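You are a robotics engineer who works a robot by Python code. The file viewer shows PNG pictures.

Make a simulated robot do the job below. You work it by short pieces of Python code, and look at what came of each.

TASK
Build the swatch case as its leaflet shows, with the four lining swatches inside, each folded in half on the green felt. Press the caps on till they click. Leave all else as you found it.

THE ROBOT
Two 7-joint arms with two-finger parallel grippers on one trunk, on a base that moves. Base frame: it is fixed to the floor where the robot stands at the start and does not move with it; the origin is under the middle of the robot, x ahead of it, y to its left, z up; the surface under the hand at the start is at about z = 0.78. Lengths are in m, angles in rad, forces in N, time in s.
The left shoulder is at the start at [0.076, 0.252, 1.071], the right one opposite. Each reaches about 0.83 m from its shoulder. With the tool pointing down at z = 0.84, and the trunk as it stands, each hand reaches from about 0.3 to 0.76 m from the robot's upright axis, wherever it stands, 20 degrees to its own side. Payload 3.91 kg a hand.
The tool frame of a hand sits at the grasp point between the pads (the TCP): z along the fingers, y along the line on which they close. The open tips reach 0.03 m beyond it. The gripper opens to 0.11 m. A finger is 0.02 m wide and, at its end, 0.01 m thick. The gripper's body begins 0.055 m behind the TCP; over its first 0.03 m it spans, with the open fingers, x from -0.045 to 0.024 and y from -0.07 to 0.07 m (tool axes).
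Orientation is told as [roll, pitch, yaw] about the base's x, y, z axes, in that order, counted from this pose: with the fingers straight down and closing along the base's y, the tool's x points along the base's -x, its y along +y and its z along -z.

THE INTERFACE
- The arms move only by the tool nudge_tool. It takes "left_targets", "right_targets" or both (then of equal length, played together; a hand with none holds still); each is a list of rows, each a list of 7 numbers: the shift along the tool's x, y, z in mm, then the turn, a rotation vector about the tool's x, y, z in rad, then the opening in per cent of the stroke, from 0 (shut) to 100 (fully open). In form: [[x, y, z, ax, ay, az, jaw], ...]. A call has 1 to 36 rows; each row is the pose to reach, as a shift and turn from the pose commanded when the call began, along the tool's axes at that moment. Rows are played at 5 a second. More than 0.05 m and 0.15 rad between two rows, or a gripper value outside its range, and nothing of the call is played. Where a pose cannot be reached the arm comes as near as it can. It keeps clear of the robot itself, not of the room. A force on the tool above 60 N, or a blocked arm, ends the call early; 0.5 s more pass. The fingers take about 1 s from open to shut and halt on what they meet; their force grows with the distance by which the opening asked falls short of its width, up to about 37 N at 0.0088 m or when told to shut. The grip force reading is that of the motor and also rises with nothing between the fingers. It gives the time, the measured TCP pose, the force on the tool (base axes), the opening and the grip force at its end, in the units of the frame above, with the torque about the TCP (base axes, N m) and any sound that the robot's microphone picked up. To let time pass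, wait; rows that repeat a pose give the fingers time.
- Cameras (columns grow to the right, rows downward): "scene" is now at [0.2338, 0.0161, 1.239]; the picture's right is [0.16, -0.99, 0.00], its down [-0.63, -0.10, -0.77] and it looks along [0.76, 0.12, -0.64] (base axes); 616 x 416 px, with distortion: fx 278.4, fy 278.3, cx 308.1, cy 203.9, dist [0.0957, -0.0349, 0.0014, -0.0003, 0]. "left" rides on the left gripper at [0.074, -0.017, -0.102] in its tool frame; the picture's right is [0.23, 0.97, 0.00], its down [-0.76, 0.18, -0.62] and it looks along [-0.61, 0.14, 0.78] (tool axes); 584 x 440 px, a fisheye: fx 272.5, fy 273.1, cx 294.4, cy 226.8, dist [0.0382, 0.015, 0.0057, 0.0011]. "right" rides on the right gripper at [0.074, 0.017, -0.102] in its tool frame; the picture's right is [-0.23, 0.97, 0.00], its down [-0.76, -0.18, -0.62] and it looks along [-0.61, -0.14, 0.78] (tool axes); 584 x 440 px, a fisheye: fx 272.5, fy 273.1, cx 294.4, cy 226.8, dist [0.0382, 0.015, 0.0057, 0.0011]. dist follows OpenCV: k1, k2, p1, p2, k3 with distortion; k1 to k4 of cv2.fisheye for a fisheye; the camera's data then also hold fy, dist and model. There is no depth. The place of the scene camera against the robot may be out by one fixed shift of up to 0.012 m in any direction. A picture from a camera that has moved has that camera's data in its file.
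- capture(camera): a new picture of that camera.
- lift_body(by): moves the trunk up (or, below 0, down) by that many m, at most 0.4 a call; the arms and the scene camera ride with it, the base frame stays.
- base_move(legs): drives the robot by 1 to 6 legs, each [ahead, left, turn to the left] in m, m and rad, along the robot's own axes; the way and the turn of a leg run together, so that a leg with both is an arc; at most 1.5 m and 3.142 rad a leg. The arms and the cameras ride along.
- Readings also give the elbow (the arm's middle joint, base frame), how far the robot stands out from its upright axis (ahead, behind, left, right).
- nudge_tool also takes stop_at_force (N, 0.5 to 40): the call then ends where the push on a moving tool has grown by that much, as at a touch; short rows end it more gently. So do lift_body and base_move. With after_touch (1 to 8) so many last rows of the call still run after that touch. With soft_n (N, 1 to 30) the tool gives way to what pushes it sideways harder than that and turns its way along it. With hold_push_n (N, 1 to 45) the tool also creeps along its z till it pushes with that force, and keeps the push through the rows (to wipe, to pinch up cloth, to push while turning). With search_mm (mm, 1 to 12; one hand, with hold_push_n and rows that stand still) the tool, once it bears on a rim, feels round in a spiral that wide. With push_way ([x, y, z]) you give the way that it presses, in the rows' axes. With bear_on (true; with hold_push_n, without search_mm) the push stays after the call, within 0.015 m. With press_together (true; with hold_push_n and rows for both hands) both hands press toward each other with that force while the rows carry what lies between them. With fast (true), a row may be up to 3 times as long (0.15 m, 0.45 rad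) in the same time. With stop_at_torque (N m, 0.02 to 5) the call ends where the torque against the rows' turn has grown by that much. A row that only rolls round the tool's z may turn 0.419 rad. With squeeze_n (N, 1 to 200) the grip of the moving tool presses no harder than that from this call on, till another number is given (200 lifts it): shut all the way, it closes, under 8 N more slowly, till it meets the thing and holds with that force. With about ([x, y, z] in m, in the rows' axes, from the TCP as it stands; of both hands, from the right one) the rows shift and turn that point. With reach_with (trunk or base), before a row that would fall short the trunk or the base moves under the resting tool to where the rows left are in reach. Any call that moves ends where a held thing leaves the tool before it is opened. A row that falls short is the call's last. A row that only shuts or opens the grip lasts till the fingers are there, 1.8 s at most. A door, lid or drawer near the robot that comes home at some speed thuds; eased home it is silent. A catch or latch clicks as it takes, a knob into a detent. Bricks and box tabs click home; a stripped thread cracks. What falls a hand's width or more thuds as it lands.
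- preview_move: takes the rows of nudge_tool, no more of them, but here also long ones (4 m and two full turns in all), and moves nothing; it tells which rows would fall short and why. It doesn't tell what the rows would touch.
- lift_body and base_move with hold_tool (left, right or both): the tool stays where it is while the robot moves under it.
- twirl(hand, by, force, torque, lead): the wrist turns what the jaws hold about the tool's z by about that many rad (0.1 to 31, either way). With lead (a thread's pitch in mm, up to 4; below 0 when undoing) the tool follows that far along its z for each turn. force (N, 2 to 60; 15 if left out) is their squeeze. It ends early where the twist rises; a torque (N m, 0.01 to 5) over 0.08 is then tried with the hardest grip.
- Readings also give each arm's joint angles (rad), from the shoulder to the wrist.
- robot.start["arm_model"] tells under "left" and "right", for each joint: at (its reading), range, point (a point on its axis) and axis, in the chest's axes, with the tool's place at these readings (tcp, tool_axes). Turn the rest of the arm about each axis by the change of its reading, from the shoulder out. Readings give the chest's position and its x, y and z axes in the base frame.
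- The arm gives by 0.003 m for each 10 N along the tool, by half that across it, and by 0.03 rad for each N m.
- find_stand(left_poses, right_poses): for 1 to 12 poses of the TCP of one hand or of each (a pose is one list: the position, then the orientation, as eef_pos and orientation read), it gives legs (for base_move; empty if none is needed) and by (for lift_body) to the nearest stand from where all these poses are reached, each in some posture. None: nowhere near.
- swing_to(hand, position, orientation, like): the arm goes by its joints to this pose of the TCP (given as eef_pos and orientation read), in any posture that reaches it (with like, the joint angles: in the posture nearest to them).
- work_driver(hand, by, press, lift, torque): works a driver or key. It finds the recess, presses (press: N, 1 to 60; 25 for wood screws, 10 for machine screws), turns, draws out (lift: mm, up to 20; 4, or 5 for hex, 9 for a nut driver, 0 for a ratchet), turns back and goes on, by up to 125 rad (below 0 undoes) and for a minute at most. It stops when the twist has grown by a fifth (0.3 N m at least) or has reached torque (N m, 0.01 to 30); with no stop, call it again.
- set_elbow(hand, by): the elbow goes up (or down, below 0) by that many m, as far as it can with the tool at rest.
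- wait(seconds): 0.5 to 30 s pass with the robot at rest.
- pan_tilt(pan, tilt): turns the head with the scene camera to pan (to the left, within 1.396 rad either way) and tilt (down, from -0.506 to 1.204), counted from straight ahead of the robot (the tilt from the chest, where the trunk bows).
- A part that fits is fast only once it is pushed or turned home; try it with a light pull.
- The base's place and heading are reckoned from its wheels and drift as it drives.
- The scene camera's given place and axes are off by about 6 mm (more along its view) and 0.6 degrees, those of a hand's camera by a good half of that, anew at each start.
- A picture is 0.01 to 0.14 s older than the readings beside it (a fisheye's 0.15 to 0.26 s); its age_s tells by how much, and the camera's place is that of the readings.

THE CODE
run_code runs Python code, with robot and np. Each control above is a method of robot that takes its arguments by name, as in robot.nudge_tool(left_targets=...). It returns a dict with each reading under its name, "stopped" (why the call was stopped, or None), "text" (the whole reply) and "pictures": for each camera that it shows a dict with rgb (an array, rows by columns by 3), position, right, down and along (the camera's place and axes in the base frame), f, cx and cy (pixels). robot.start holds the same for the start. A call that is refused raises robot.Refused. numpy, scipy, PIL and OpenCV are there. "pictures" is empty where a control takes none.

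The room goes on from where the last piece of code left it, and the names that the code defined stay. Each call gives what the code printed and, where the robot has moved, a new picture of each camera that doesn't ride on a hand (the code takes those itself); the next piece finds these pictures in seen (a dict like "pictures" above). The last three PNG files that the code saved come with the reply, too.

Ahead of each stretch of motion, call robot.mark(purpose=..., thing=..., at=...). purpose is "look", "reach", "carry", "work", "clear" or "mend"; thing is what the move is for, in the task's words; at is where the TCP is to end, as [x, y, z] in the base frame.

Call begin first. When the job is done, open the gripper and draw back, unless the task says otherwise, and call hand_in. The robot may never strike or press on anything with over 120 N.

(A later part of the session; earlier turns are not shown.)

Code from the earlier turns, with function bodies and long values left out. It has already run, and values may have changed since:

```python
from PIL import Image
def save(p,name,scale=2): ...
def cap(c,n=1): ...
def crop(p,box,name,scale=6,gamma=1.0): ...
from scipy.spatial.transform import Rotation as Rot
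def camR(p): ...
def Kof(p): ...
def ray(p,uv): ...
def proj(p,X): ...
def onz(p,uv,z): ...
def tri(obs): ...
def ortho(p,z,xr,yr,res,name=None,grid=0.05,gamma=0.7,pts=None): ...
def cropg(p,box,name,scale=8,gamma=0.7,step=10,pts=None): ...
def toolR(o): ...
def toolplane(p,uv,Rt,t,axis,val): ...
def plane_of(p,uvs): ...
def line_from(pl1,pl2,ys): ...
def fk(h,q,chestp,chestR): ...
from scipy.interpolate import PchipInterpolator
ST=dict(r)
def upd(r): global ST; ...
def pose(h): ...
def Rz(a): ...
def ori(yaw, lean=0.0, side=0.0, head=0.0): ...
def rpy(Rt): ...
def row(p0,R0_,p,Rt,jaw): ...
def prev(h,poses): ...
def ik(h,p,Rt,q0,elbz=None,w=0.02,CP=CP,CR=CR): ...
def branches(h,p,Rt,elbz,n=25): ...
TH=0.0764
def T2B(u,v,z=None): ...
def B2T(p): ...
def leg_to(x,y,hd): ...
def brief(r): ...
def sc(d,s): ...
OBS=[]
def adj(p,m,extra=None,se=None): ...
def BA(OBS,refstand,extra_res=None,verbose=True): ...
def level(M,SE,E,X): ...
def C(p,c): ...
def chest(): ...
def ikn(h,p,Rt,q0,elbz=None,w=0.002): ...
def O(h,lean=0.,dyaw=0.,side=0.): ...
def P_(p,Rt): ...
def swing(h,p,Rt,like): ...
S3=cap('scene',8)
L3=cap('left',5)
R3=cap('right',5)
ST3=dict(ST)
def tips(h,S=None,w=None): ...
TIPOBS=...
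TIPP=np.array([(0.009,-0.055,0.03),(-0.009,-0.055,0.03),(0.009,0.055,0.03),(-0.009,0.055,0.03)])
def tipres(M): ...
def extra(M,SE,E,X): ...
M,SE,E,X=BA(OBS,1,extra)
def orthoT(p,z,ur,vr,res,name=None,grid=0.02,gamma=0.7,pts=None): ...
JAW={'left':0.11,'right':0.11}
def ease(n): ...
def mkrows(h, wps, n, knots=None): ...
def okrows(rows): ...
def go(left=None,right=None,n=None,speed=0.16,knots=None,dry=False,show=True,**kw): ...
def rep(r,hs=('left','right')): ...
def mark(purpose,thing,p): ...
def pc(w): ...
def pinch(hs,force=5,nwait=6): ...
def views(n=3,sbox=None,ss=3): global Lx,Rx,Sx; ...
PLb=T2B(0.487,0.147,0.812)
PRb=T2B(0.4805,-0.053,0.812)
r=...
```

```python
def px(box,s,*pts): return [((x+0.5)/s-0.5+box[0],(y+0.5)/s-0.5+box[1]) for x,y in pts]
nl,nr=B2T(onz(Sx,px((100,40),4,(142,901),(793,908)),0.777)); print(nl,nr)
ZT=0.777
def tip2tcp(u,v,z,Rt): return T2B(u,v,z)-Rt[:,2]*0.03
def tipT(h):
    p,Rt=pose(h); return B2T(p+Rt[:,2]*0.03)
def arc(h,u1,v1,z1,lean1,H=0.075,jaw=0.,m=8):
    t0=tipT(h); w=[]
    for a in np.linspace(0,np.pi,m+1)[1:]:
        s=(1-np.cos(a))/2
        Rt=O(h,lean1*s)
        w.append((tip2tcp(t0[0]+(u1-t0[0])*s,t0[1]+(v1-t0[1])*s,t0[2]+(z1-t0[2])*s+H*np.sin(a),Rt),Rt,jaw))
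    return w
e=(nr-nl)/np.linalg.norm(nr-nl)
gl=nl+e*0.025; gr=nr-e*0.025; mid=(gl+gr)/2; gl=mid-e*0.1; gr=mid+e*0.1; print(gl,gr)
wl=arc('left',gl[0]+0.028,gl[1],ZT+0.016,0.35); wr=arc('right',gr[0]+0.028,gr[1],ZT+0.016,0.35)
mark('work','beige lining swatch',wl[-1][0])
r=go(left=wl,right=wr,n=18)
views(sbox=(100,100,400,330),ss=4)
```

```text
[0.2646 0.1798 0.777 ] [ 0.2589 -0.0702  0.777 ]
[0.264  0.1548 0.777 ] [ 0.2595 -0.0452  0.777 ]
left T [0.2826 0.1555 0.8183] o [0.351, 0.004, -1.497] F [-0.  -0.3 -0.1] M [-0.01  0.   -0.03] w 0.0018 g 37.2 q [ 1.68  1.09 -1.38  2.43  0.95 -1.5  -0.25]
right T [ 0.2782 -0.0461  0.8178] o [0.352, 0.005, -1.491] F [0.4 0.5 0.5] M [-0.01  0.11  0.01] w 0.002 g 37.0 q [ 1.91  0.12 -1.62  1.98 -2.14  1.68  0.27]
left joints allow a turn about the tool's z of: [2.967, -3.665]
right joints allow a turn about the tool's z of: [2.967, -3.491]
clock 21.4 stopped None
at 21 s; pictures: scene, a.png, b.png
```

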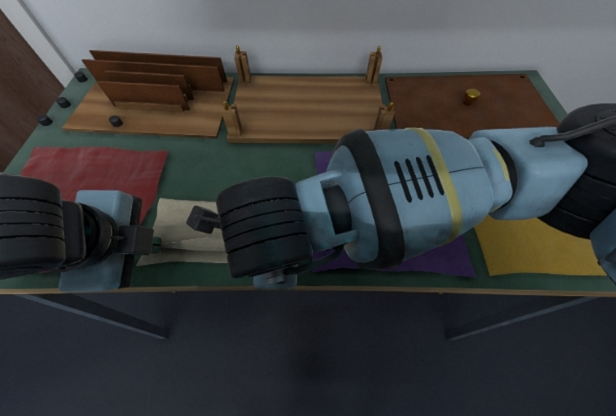

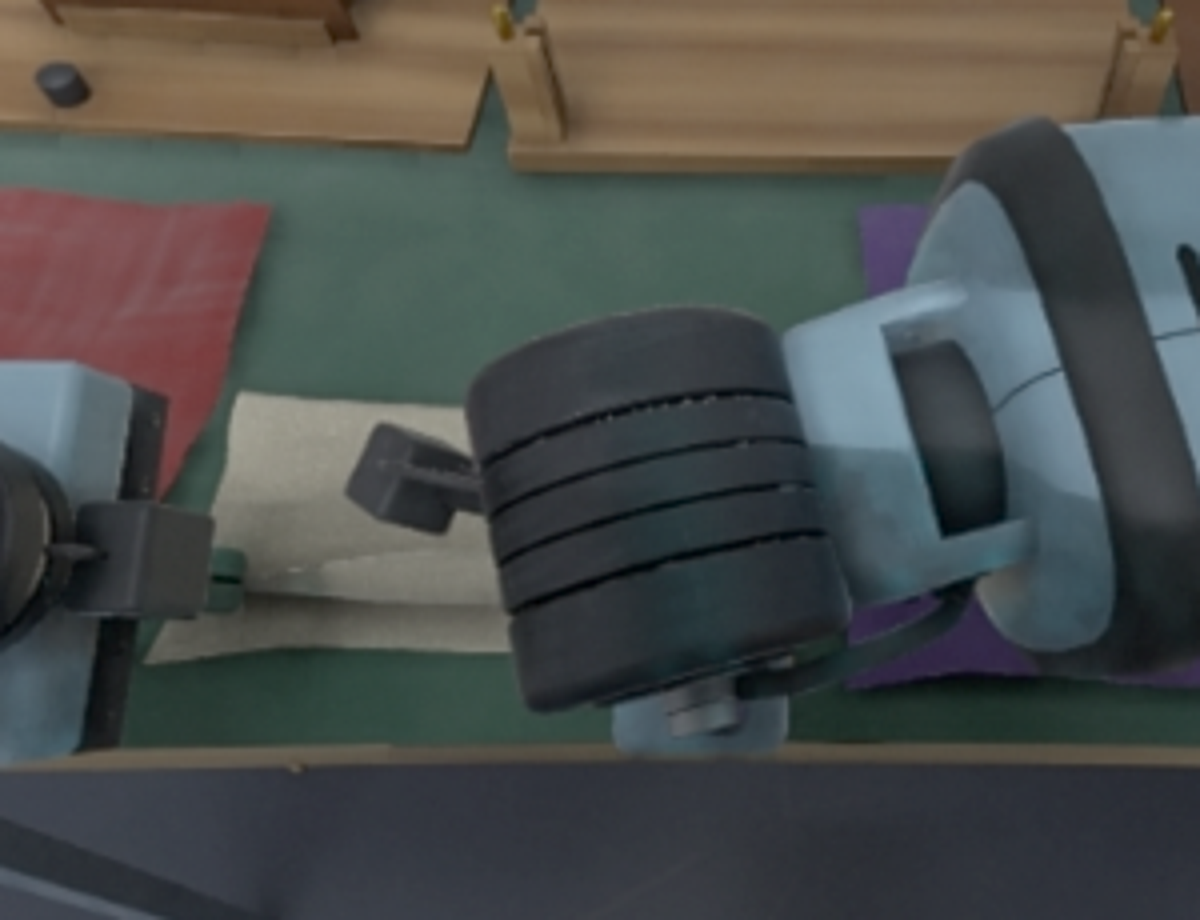

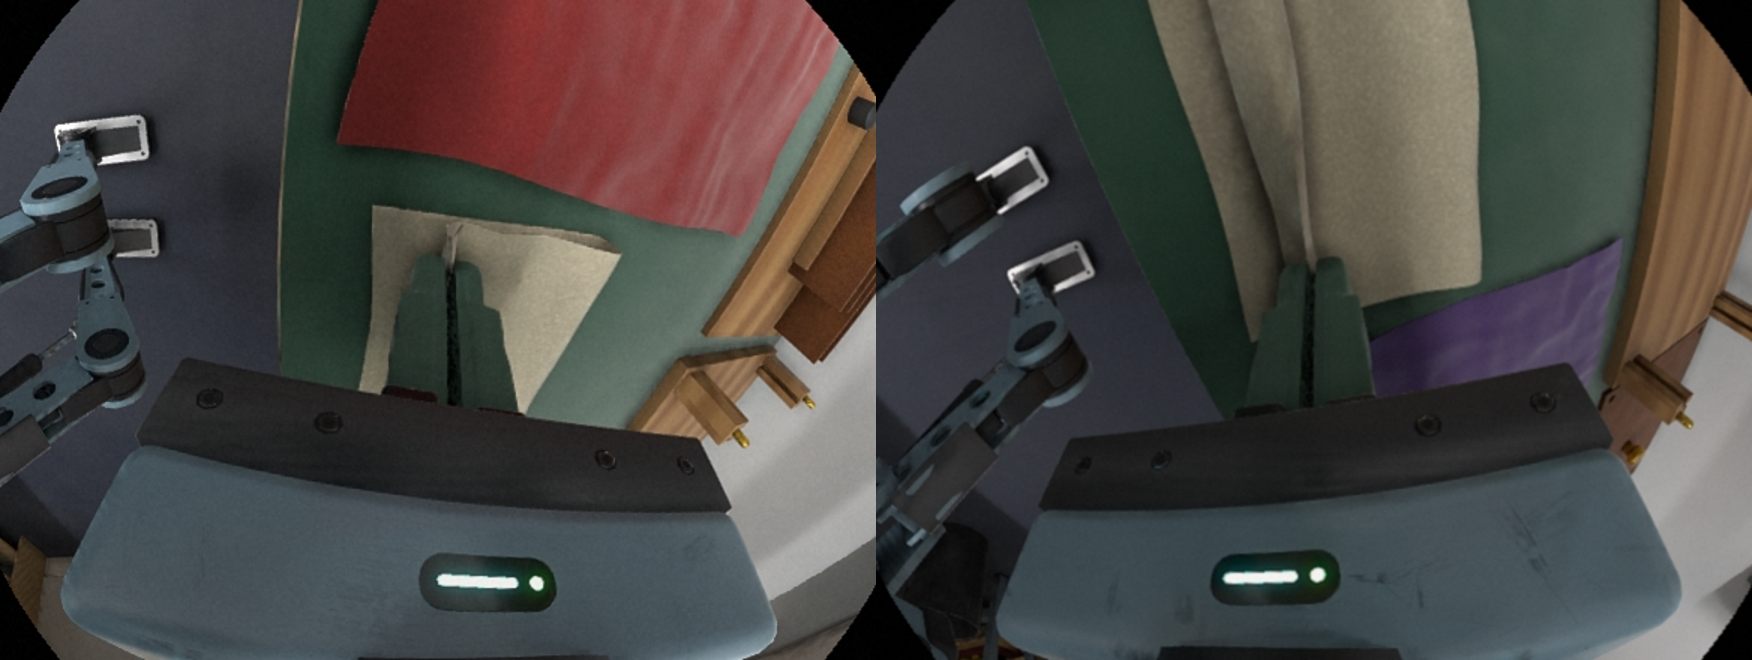

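```python
print(tipT('left'),tipT('right'))
orthoT(Lx,0.779,(0.22,0.44),(0.0,0.24),0.0003,'a.png')
orthoT(Rx,0.779,(0.22,0.44),(-0.14,0.10),0.0003,'b.png')
cropg(Lx,(230,120,430,270),'c.png',7,step=0)
```

```text
[0.2929 0.1556 0.7901] [ 0.2885 -0.0459  0.7896]
at 21 s; pictures: a.png, b.png, c.png
```

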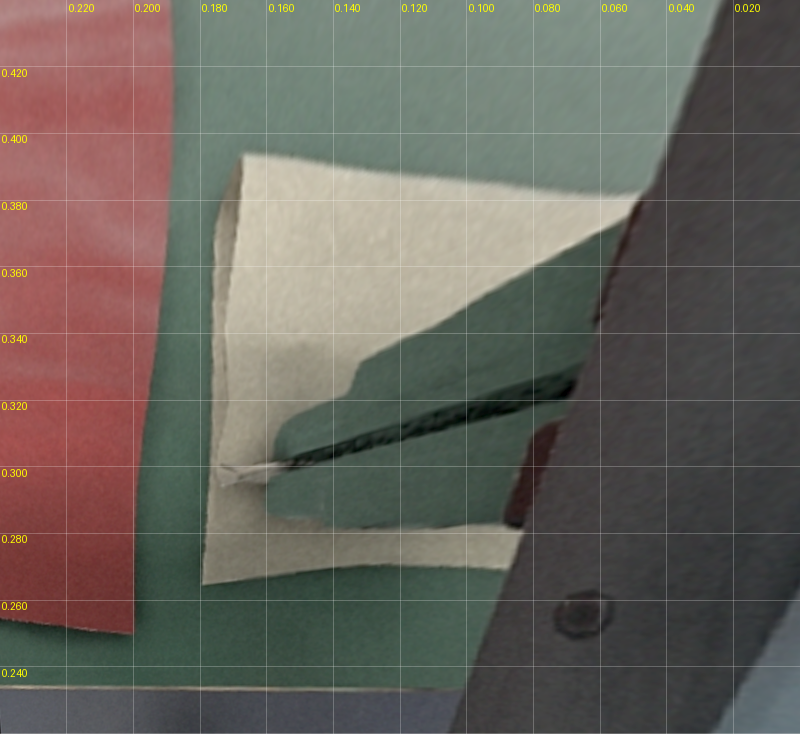

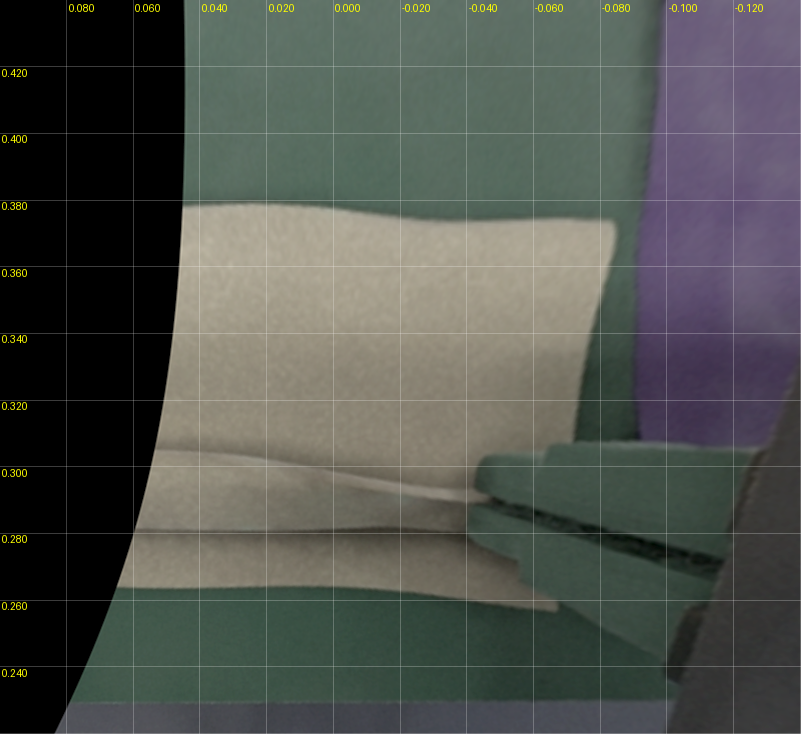

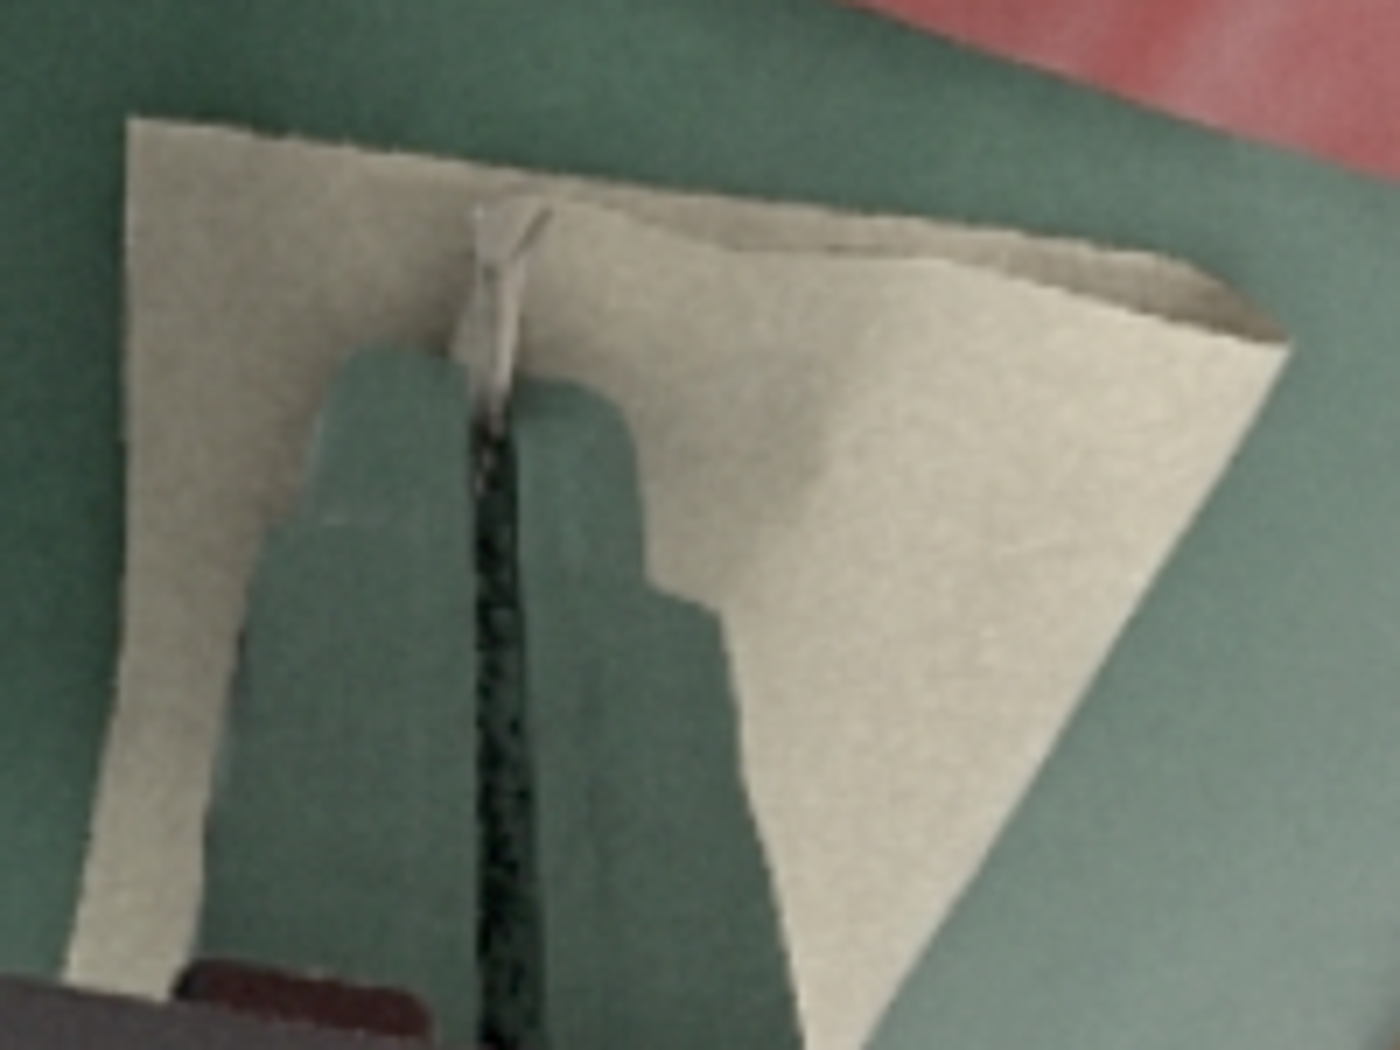

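```python
def rel(h,du=0,dv=0,dz=0,Rt=None,jaw=None):
    p,R_=pose(h); return (p+T2B(du,dv,dz),R_ if Rt is None else Rt,JAW[h] if jaw is None else jaw)
w={h:[rel(h,-0.016,0,0.006,jaw=0.028)] for h in ('left','right')}
mark('clear','beige lining swatch',w['left'][-1][0])
r=go(**w,n=4)
views(sbox=(100,100,400,330),ss=4)
```

```text
left T [0.2673 0.1557 0.8239] o [0.353, 0.004, -1.497] F [ 0.   0.2 -0.1] M [-0.   -0.01 -0.03] w 0.0281 g 0.1 q [ 1.7   1.11 -1.4   2.49  0.95 -1.52 -0.21]
right T [ 0.2612 -0.0463  0.8231] o [0.358, 0.007, -1.49] F [0.9 0.1 0.5] M [-0.02  0.13  0.  ] w 0.0275 g 0.1 q [ 1.91  0.11 -1.62  2.03 -2.14  1.71  0.32]
left joints allow a turn about the tool's z of: [2.967, -3.665]
right joints allow a turn about the tool's z of: [2.793, -3.491]
clock 22.6 stopped None
at 23 s; pictures: scene, a.png, b.png
```

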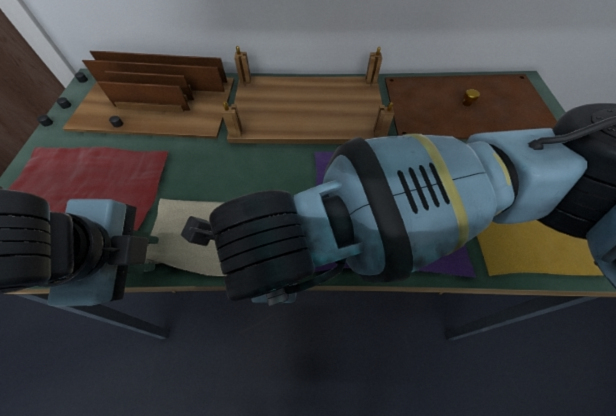

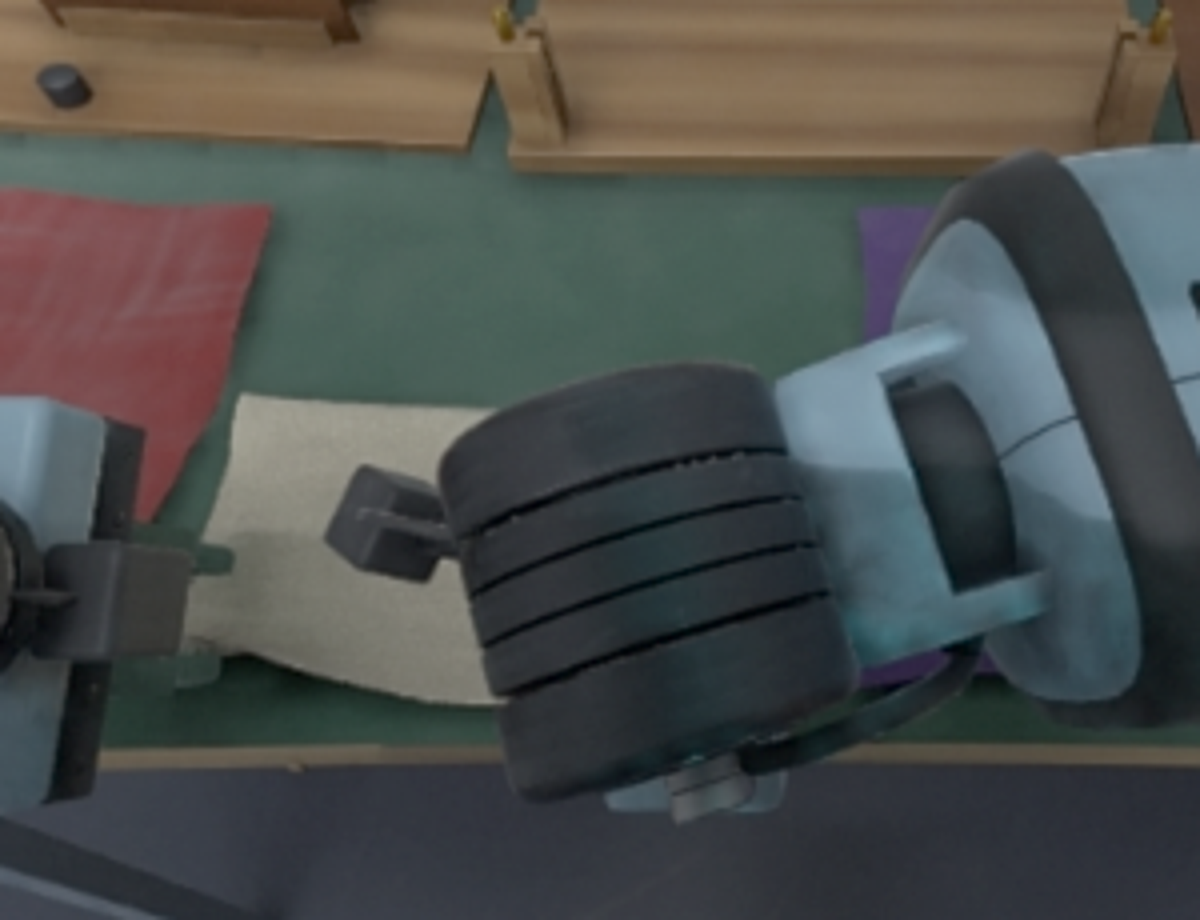

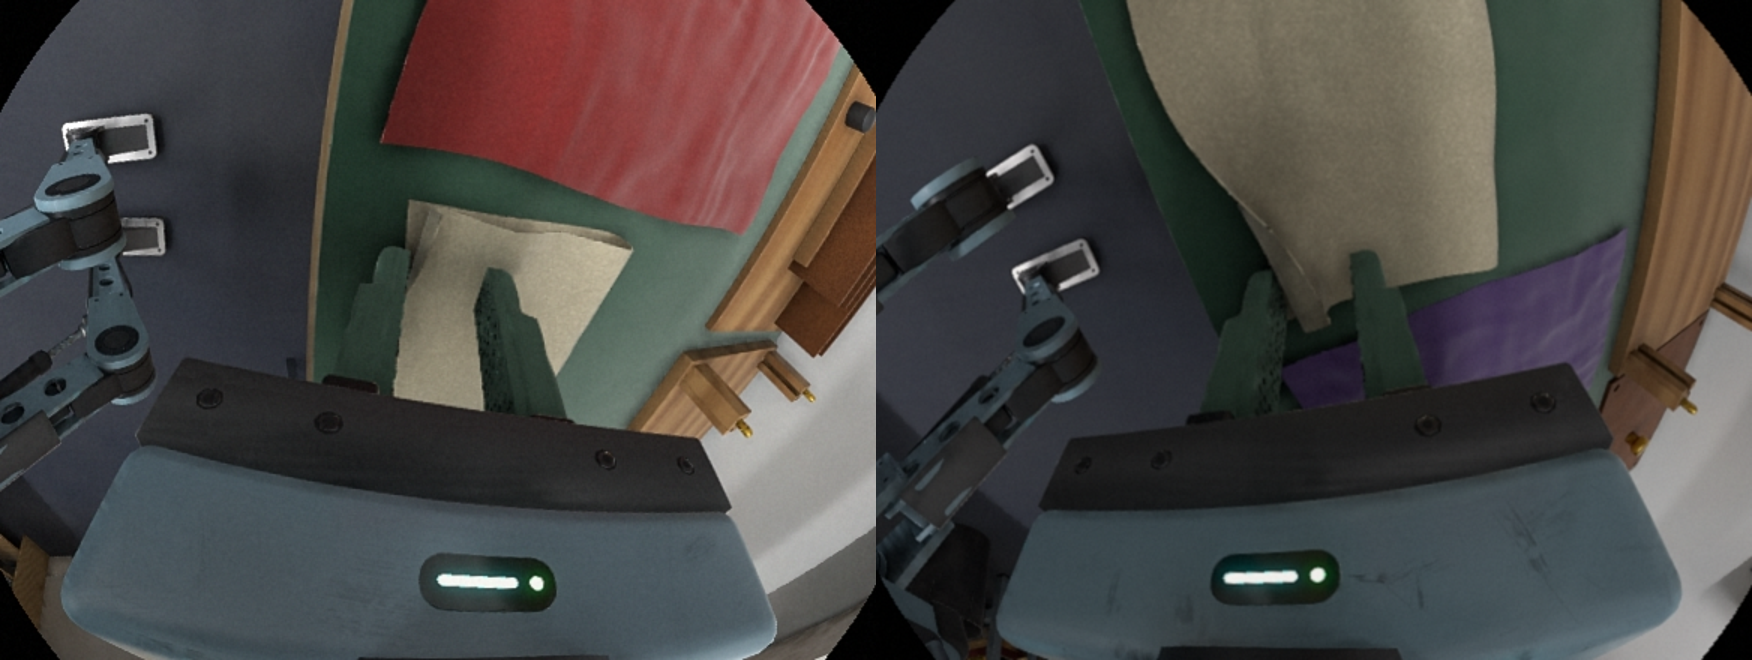

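```python
tl=T2B(0.478,-0.124,0.855); tr=T2B(0.474,-0.324,0.855)
wl=[rel('left',-0.008,0,0.03,O('left',0.22),0.036),(T2B(0.30,0.09,0.885),O('left',0.1),0.034),(T2B(0.42,-0.07,0.885),O('left'),0.034),(tl,O('left'),0.034)]
wr=[rel('right',-0.008,0,0.03,O('right',0.22),0.036),(T2B(0.296,-0.112,0.885),O('right',0.1),0.034),(T2B(0.416,-0.27,0.885),O('right'),0.034),(tr,O('right'),0.034)]
mark('reach','purple lining swatch',tl)
r=go(left=wl,right=wr,knots=[0,0.14,0.36,0.8,1],n=16)
views()
orthoT(Sx,0.779,(0.2,0.60),(-0.4,0.25),0.0005,'c.png')
```

```text
left T [ 0.477  -0.124   0.8548] o [-0.002, 0.004, -1.498] F [-0.  -0.1  0. ] M [ 0.01 -0.    0.  ] w 0.0329 g 0.0 q [ 1.98 -0.08 -1.38  0.89  1.33 -1.64 -0.63]
right T [ 0.4735 -0.3239  0.8557] o [0.0, -0.002, -1.494] F [-0.2 -0.3  0. ] M [ 0.05 -0.03  0.02] w 0.0337 g 0.0 q [ 1.97  0.64 -1.41  1.41 -1.7   1.63 -0.81]
left joints allow a turn about the tool's z of: [2.269, -3.665]
right joints allow a turn about the tool's z of: [3.84, -2.094]
clock 26.3 stopped None
at 26 s; pictures: scene, a.png, b.png, c.png
```

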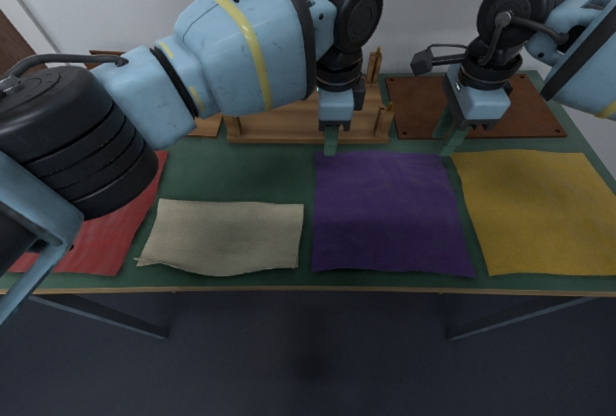

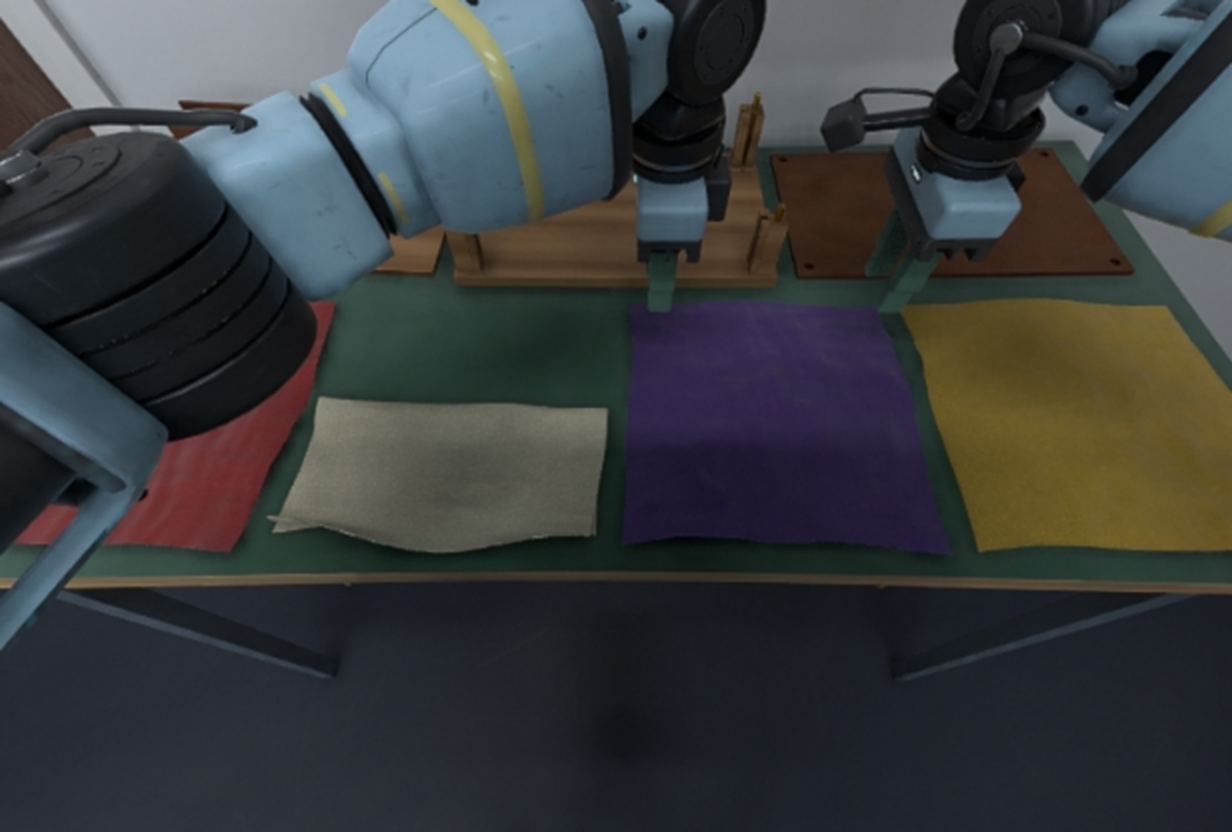

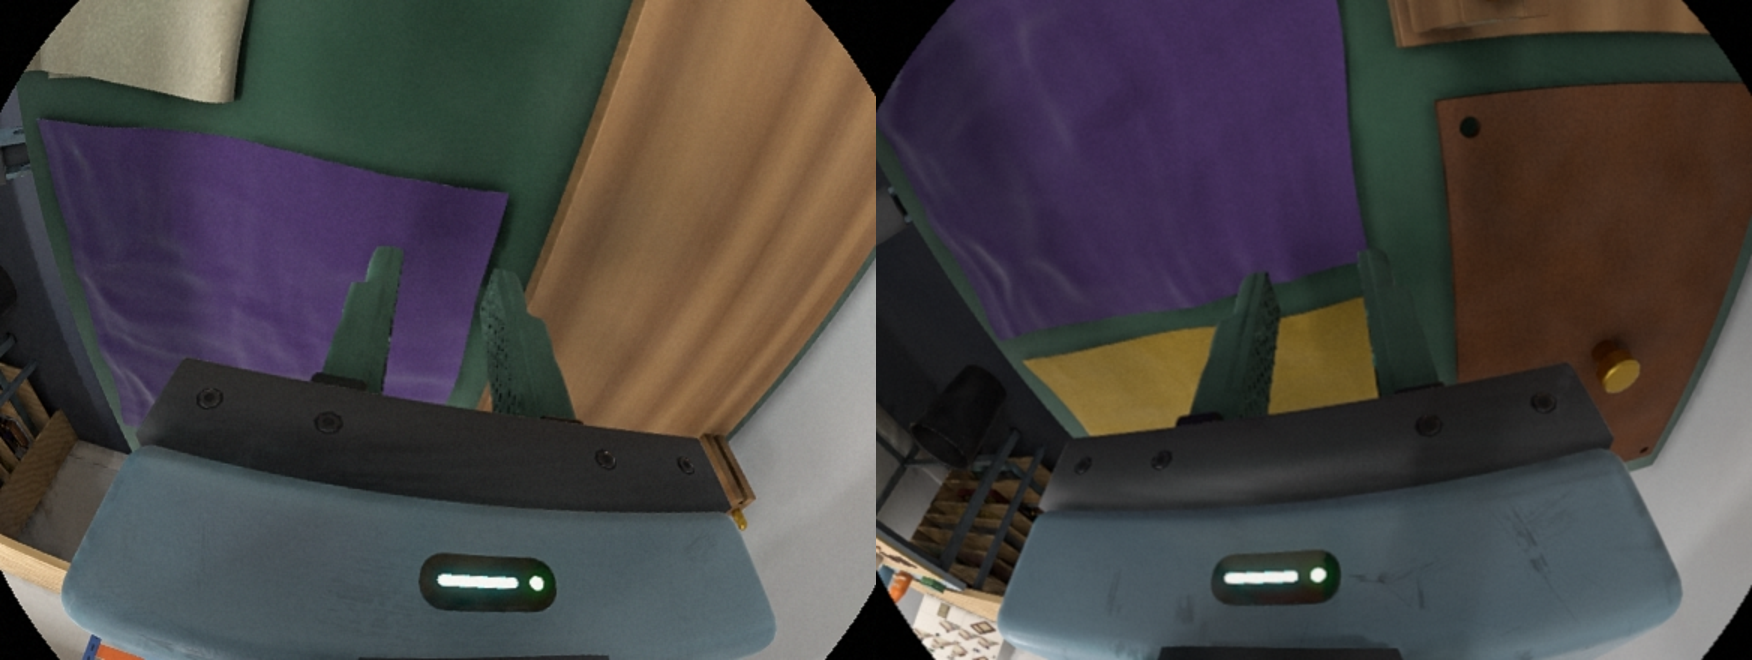

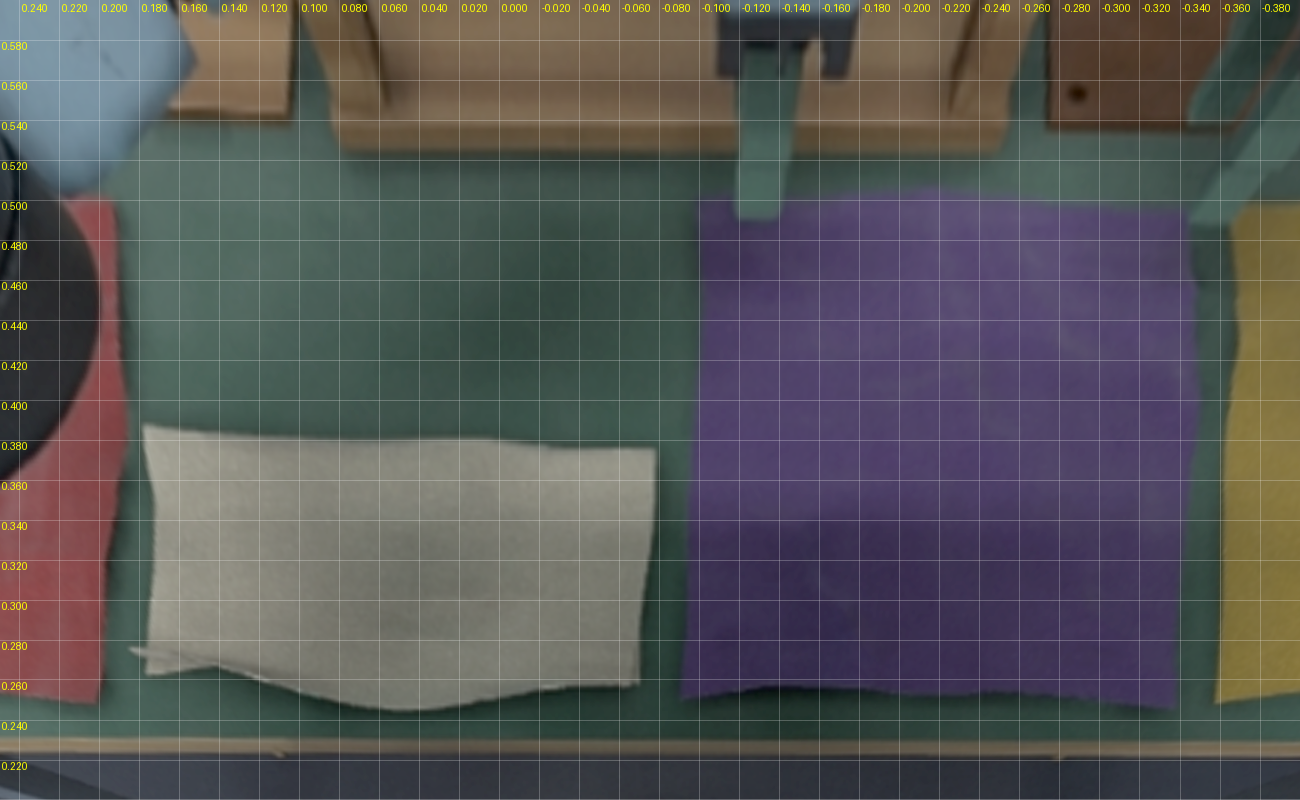

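```python
Sx=C(cap('scene',10),'scene')
cropg(Sx,(120,185,320,290),'a.png',8,step=0)
orthoT(Lx,0.778,(0.40,0.56),(-0.22,-0.02),0.0003,'b.png')
orthoT(Rx,0.778,(0.40,0.56),(-0.42,-0.22),0.0003,'c.png')
```

```text
at 26 s; pictures: a.png, b.png, c.png
```

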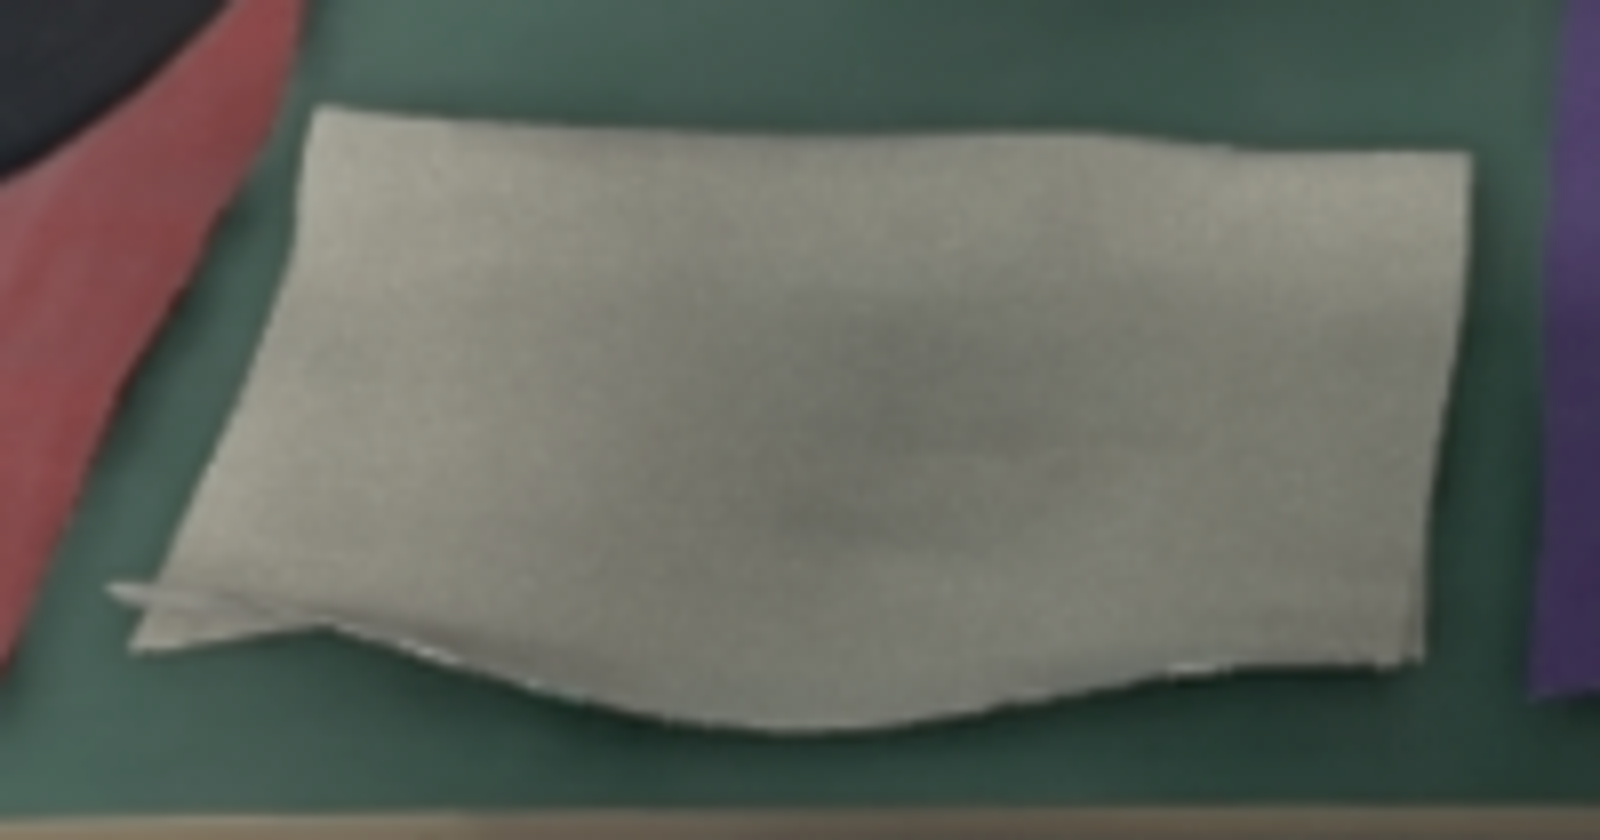

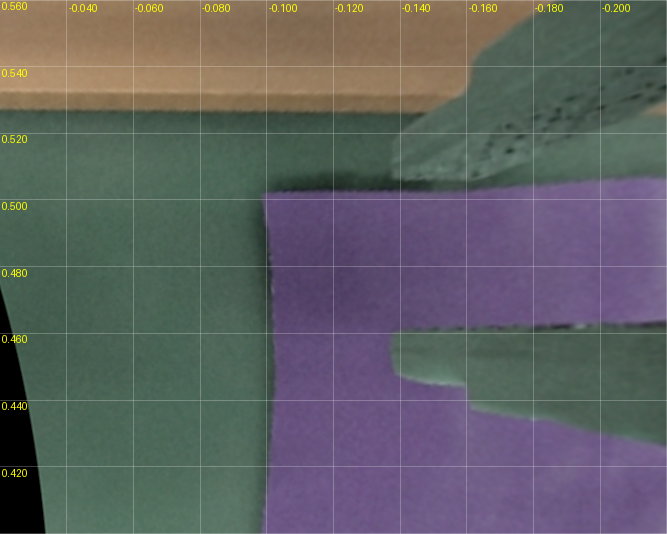

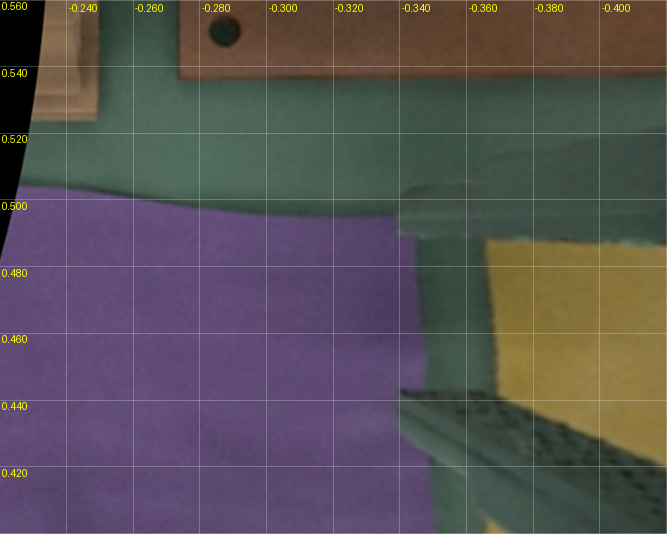

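```python
PLb=T2B(0.486,-0.124,0.813); PRb=T2B(0.479,-0.321,0.813)
mark('reach','purple lining swatch',PLb)
r=go(left=[(PLb+[0,0,0.02],O('left'),0.034),(PLb,O('left'),0.034)],right=[(PRb+[0,0,0.02],O('right'),0.034),(PRb,O('right'),0.034)],n=4)
if r:
    mark('work','purple lining swatch',PLb-[0,0,0.006])
    r=pinch(['left','right'],nwait=5)
views(sbox=(260,60,560,320),ss=4)
orthoT(Sx,0.778,(0.2,0.60),(-0.4,0.25),0.0005,'c.png')
```

```text
left T [ 0.4866 -0.1236  0.8133] o [0.0, -0.005, -1.487] F [ 0.3 -0.   0. ] M [0.01 0.03 0.  ] w 0.0329 g 0.1 q [ 1.94 -0.11 -1.43  0.79  1.33 -1.55 -0.68]
right T [ 0.4793 -0.3213  0.8128] o [0.0, -0.002, -1.494] F [-0.3 -0.1  0.4] M [ 0.02 -0.04  0.01] w 0.0337 g 0.1 q [ 1.91  0.61 -1.43  1.35 -1.75  1.55 -0.83]
left joints allow a turn about the tool's z of: [2.269, -3.665]
right joints allow a turn about the tool's z of: [3.84, -2.094]
clock 27.6 stopped None
left T [ 0.4856 -0.1247  0.8073] o [0.0, -0.005, -1.489] F [-1.3 -0.5  5.8] M [0.05 0.08 0.01] w 0.0018 g 36.8 q [ 1.93 -0.12 -1.43  0.77  1.32 -1.54 -0.68]
right T [ 0.4785 -0.3209  0.8082] o [0.002, -0.002, -1.494] F [-0.7  1.   3.7] M [0.02 0.05 0.01] w 0.002 g 37.2 q [ 1.9   0.61 -1.43  1.35 -1.75  1.54 -0.83]
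left_mean force: [-0.21, -0.44, 3.03]
right_mean force: [-0.25, 0.21, 3.33]
left joints allow a turn about the tool's z of: [2.269, -3.665]
right joints allow a turn about the tool's z of: [3.84, -2.094]
clock 29.6 stopped None
at 30 s; pictures: scene, a.png, b.png, c.png
```

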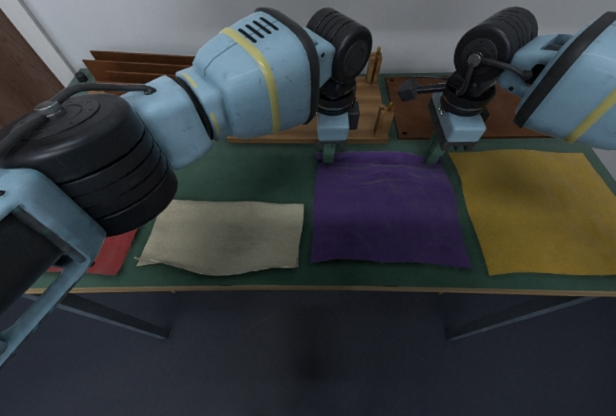

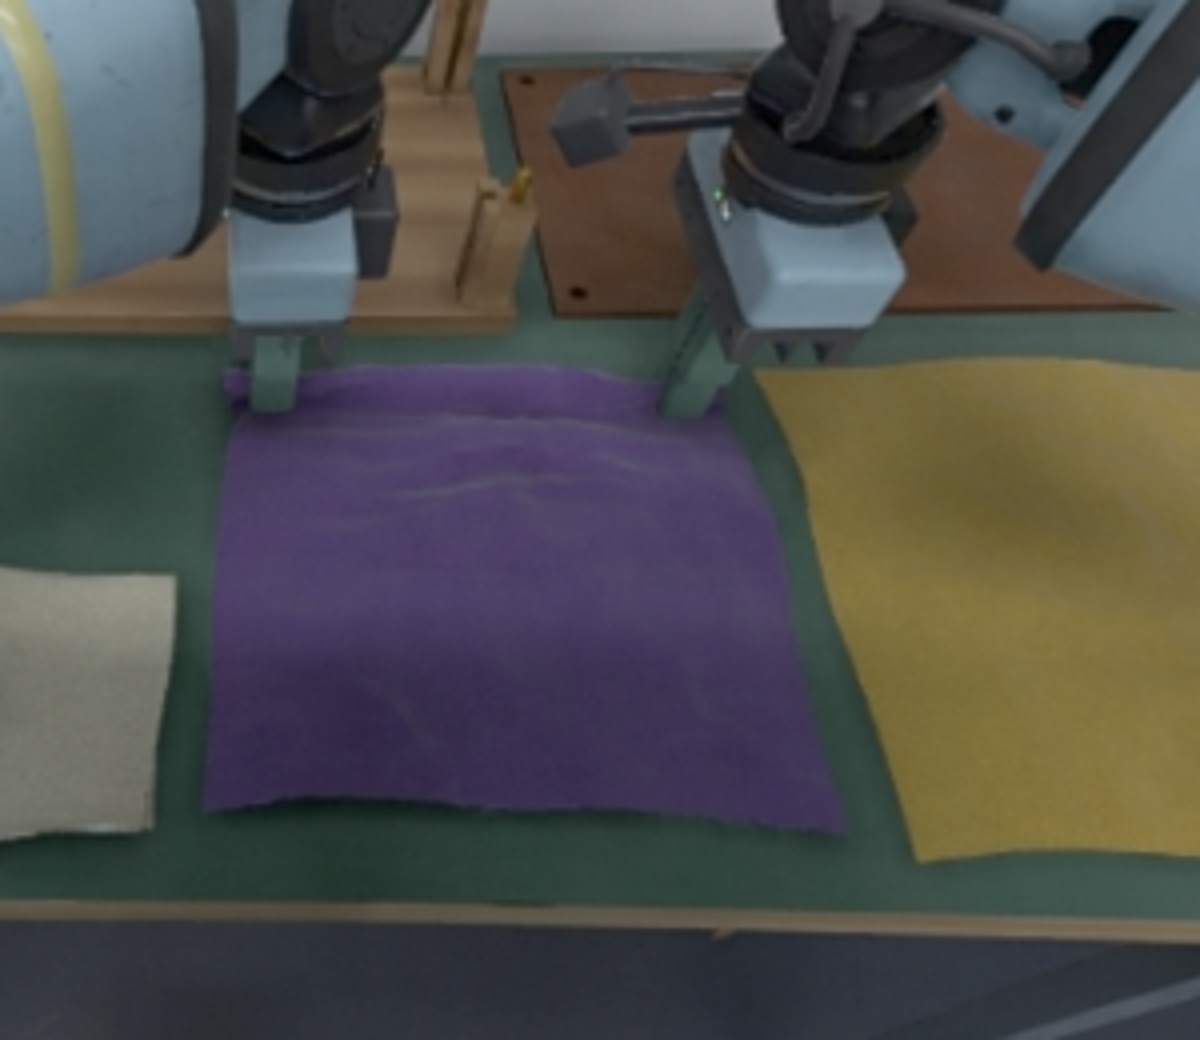

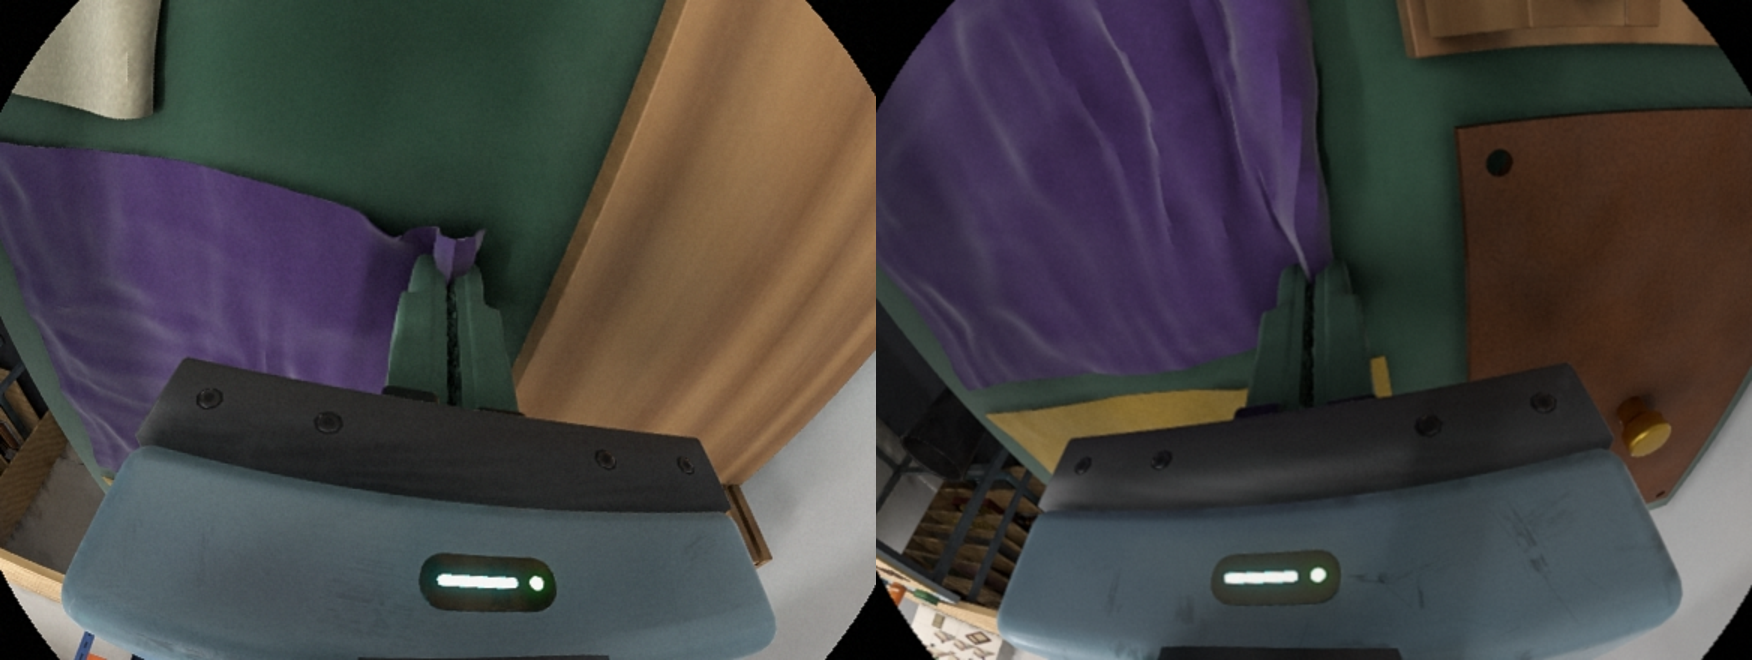

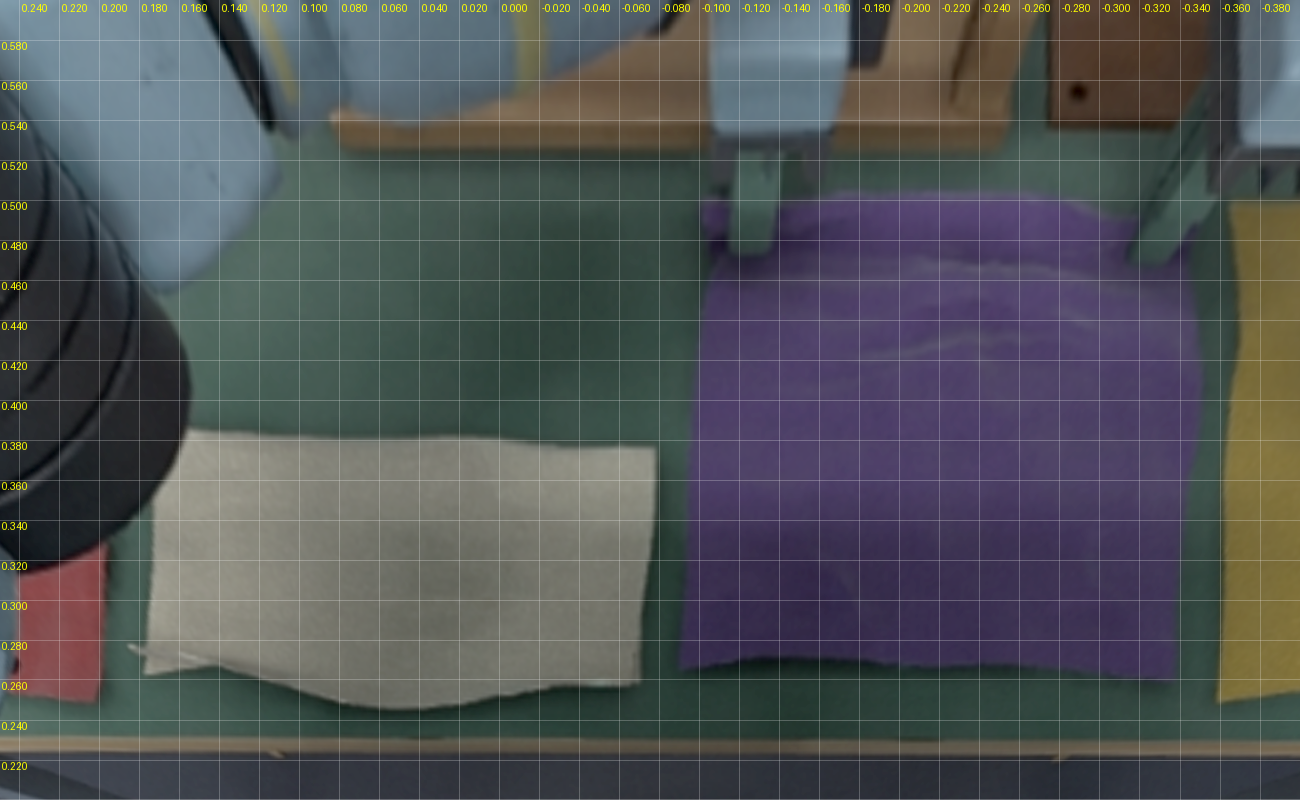

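```python
wl=arc('left',0.265+0.039,-0.116,ZT+0.014,0.42,H=0.068); wr=arc('right',0.260+0.039,-0.313,ZT+0.014,0.42,H=0.068)
mark('work','purple lining swatch',wl[-1][0])
r=go(left=wl,right=wr,n=16)
views(sbox=(260,100,560,330),ss=4)
orthoT(Lx,0.781,(0.22,0.44),(-0.26,-0.02),0.0003,'a.png')
orthoT(Rx,0.781,(0.22,0.44),(-0.42,-0.18),0.0003,'c.png')
```

```text
left T [ 0.2927 -0.1156  0.8154] o [0.412, 0.0, -1.499] F [-0.  -0.6 -0.3] M [-0.04  0.   -0.05] w 0.0018 g 37.3 q [ 1.89  0.16 -1.62  2.    0.92 -1.69  0.24]
right T [ 0.2875 -0.3126  0.8174] o [0.41, 0.004, -1.496] F [1.  1.2 0.9] M [-0.02  0.2   0.  ] w 0.002 g 36.5 q [ 1.76  1.03 -1.5   2.44 -2.27  1.49 -0.15]
left joints allow a turn about the tool's z of: [3.491, -3.142]
right joints allow a turn about the tool's z of: [3.665, -3.316]
clock 33.5 stopped None
at 33 s; pictures: scene, b.png, a.png, c.png
```

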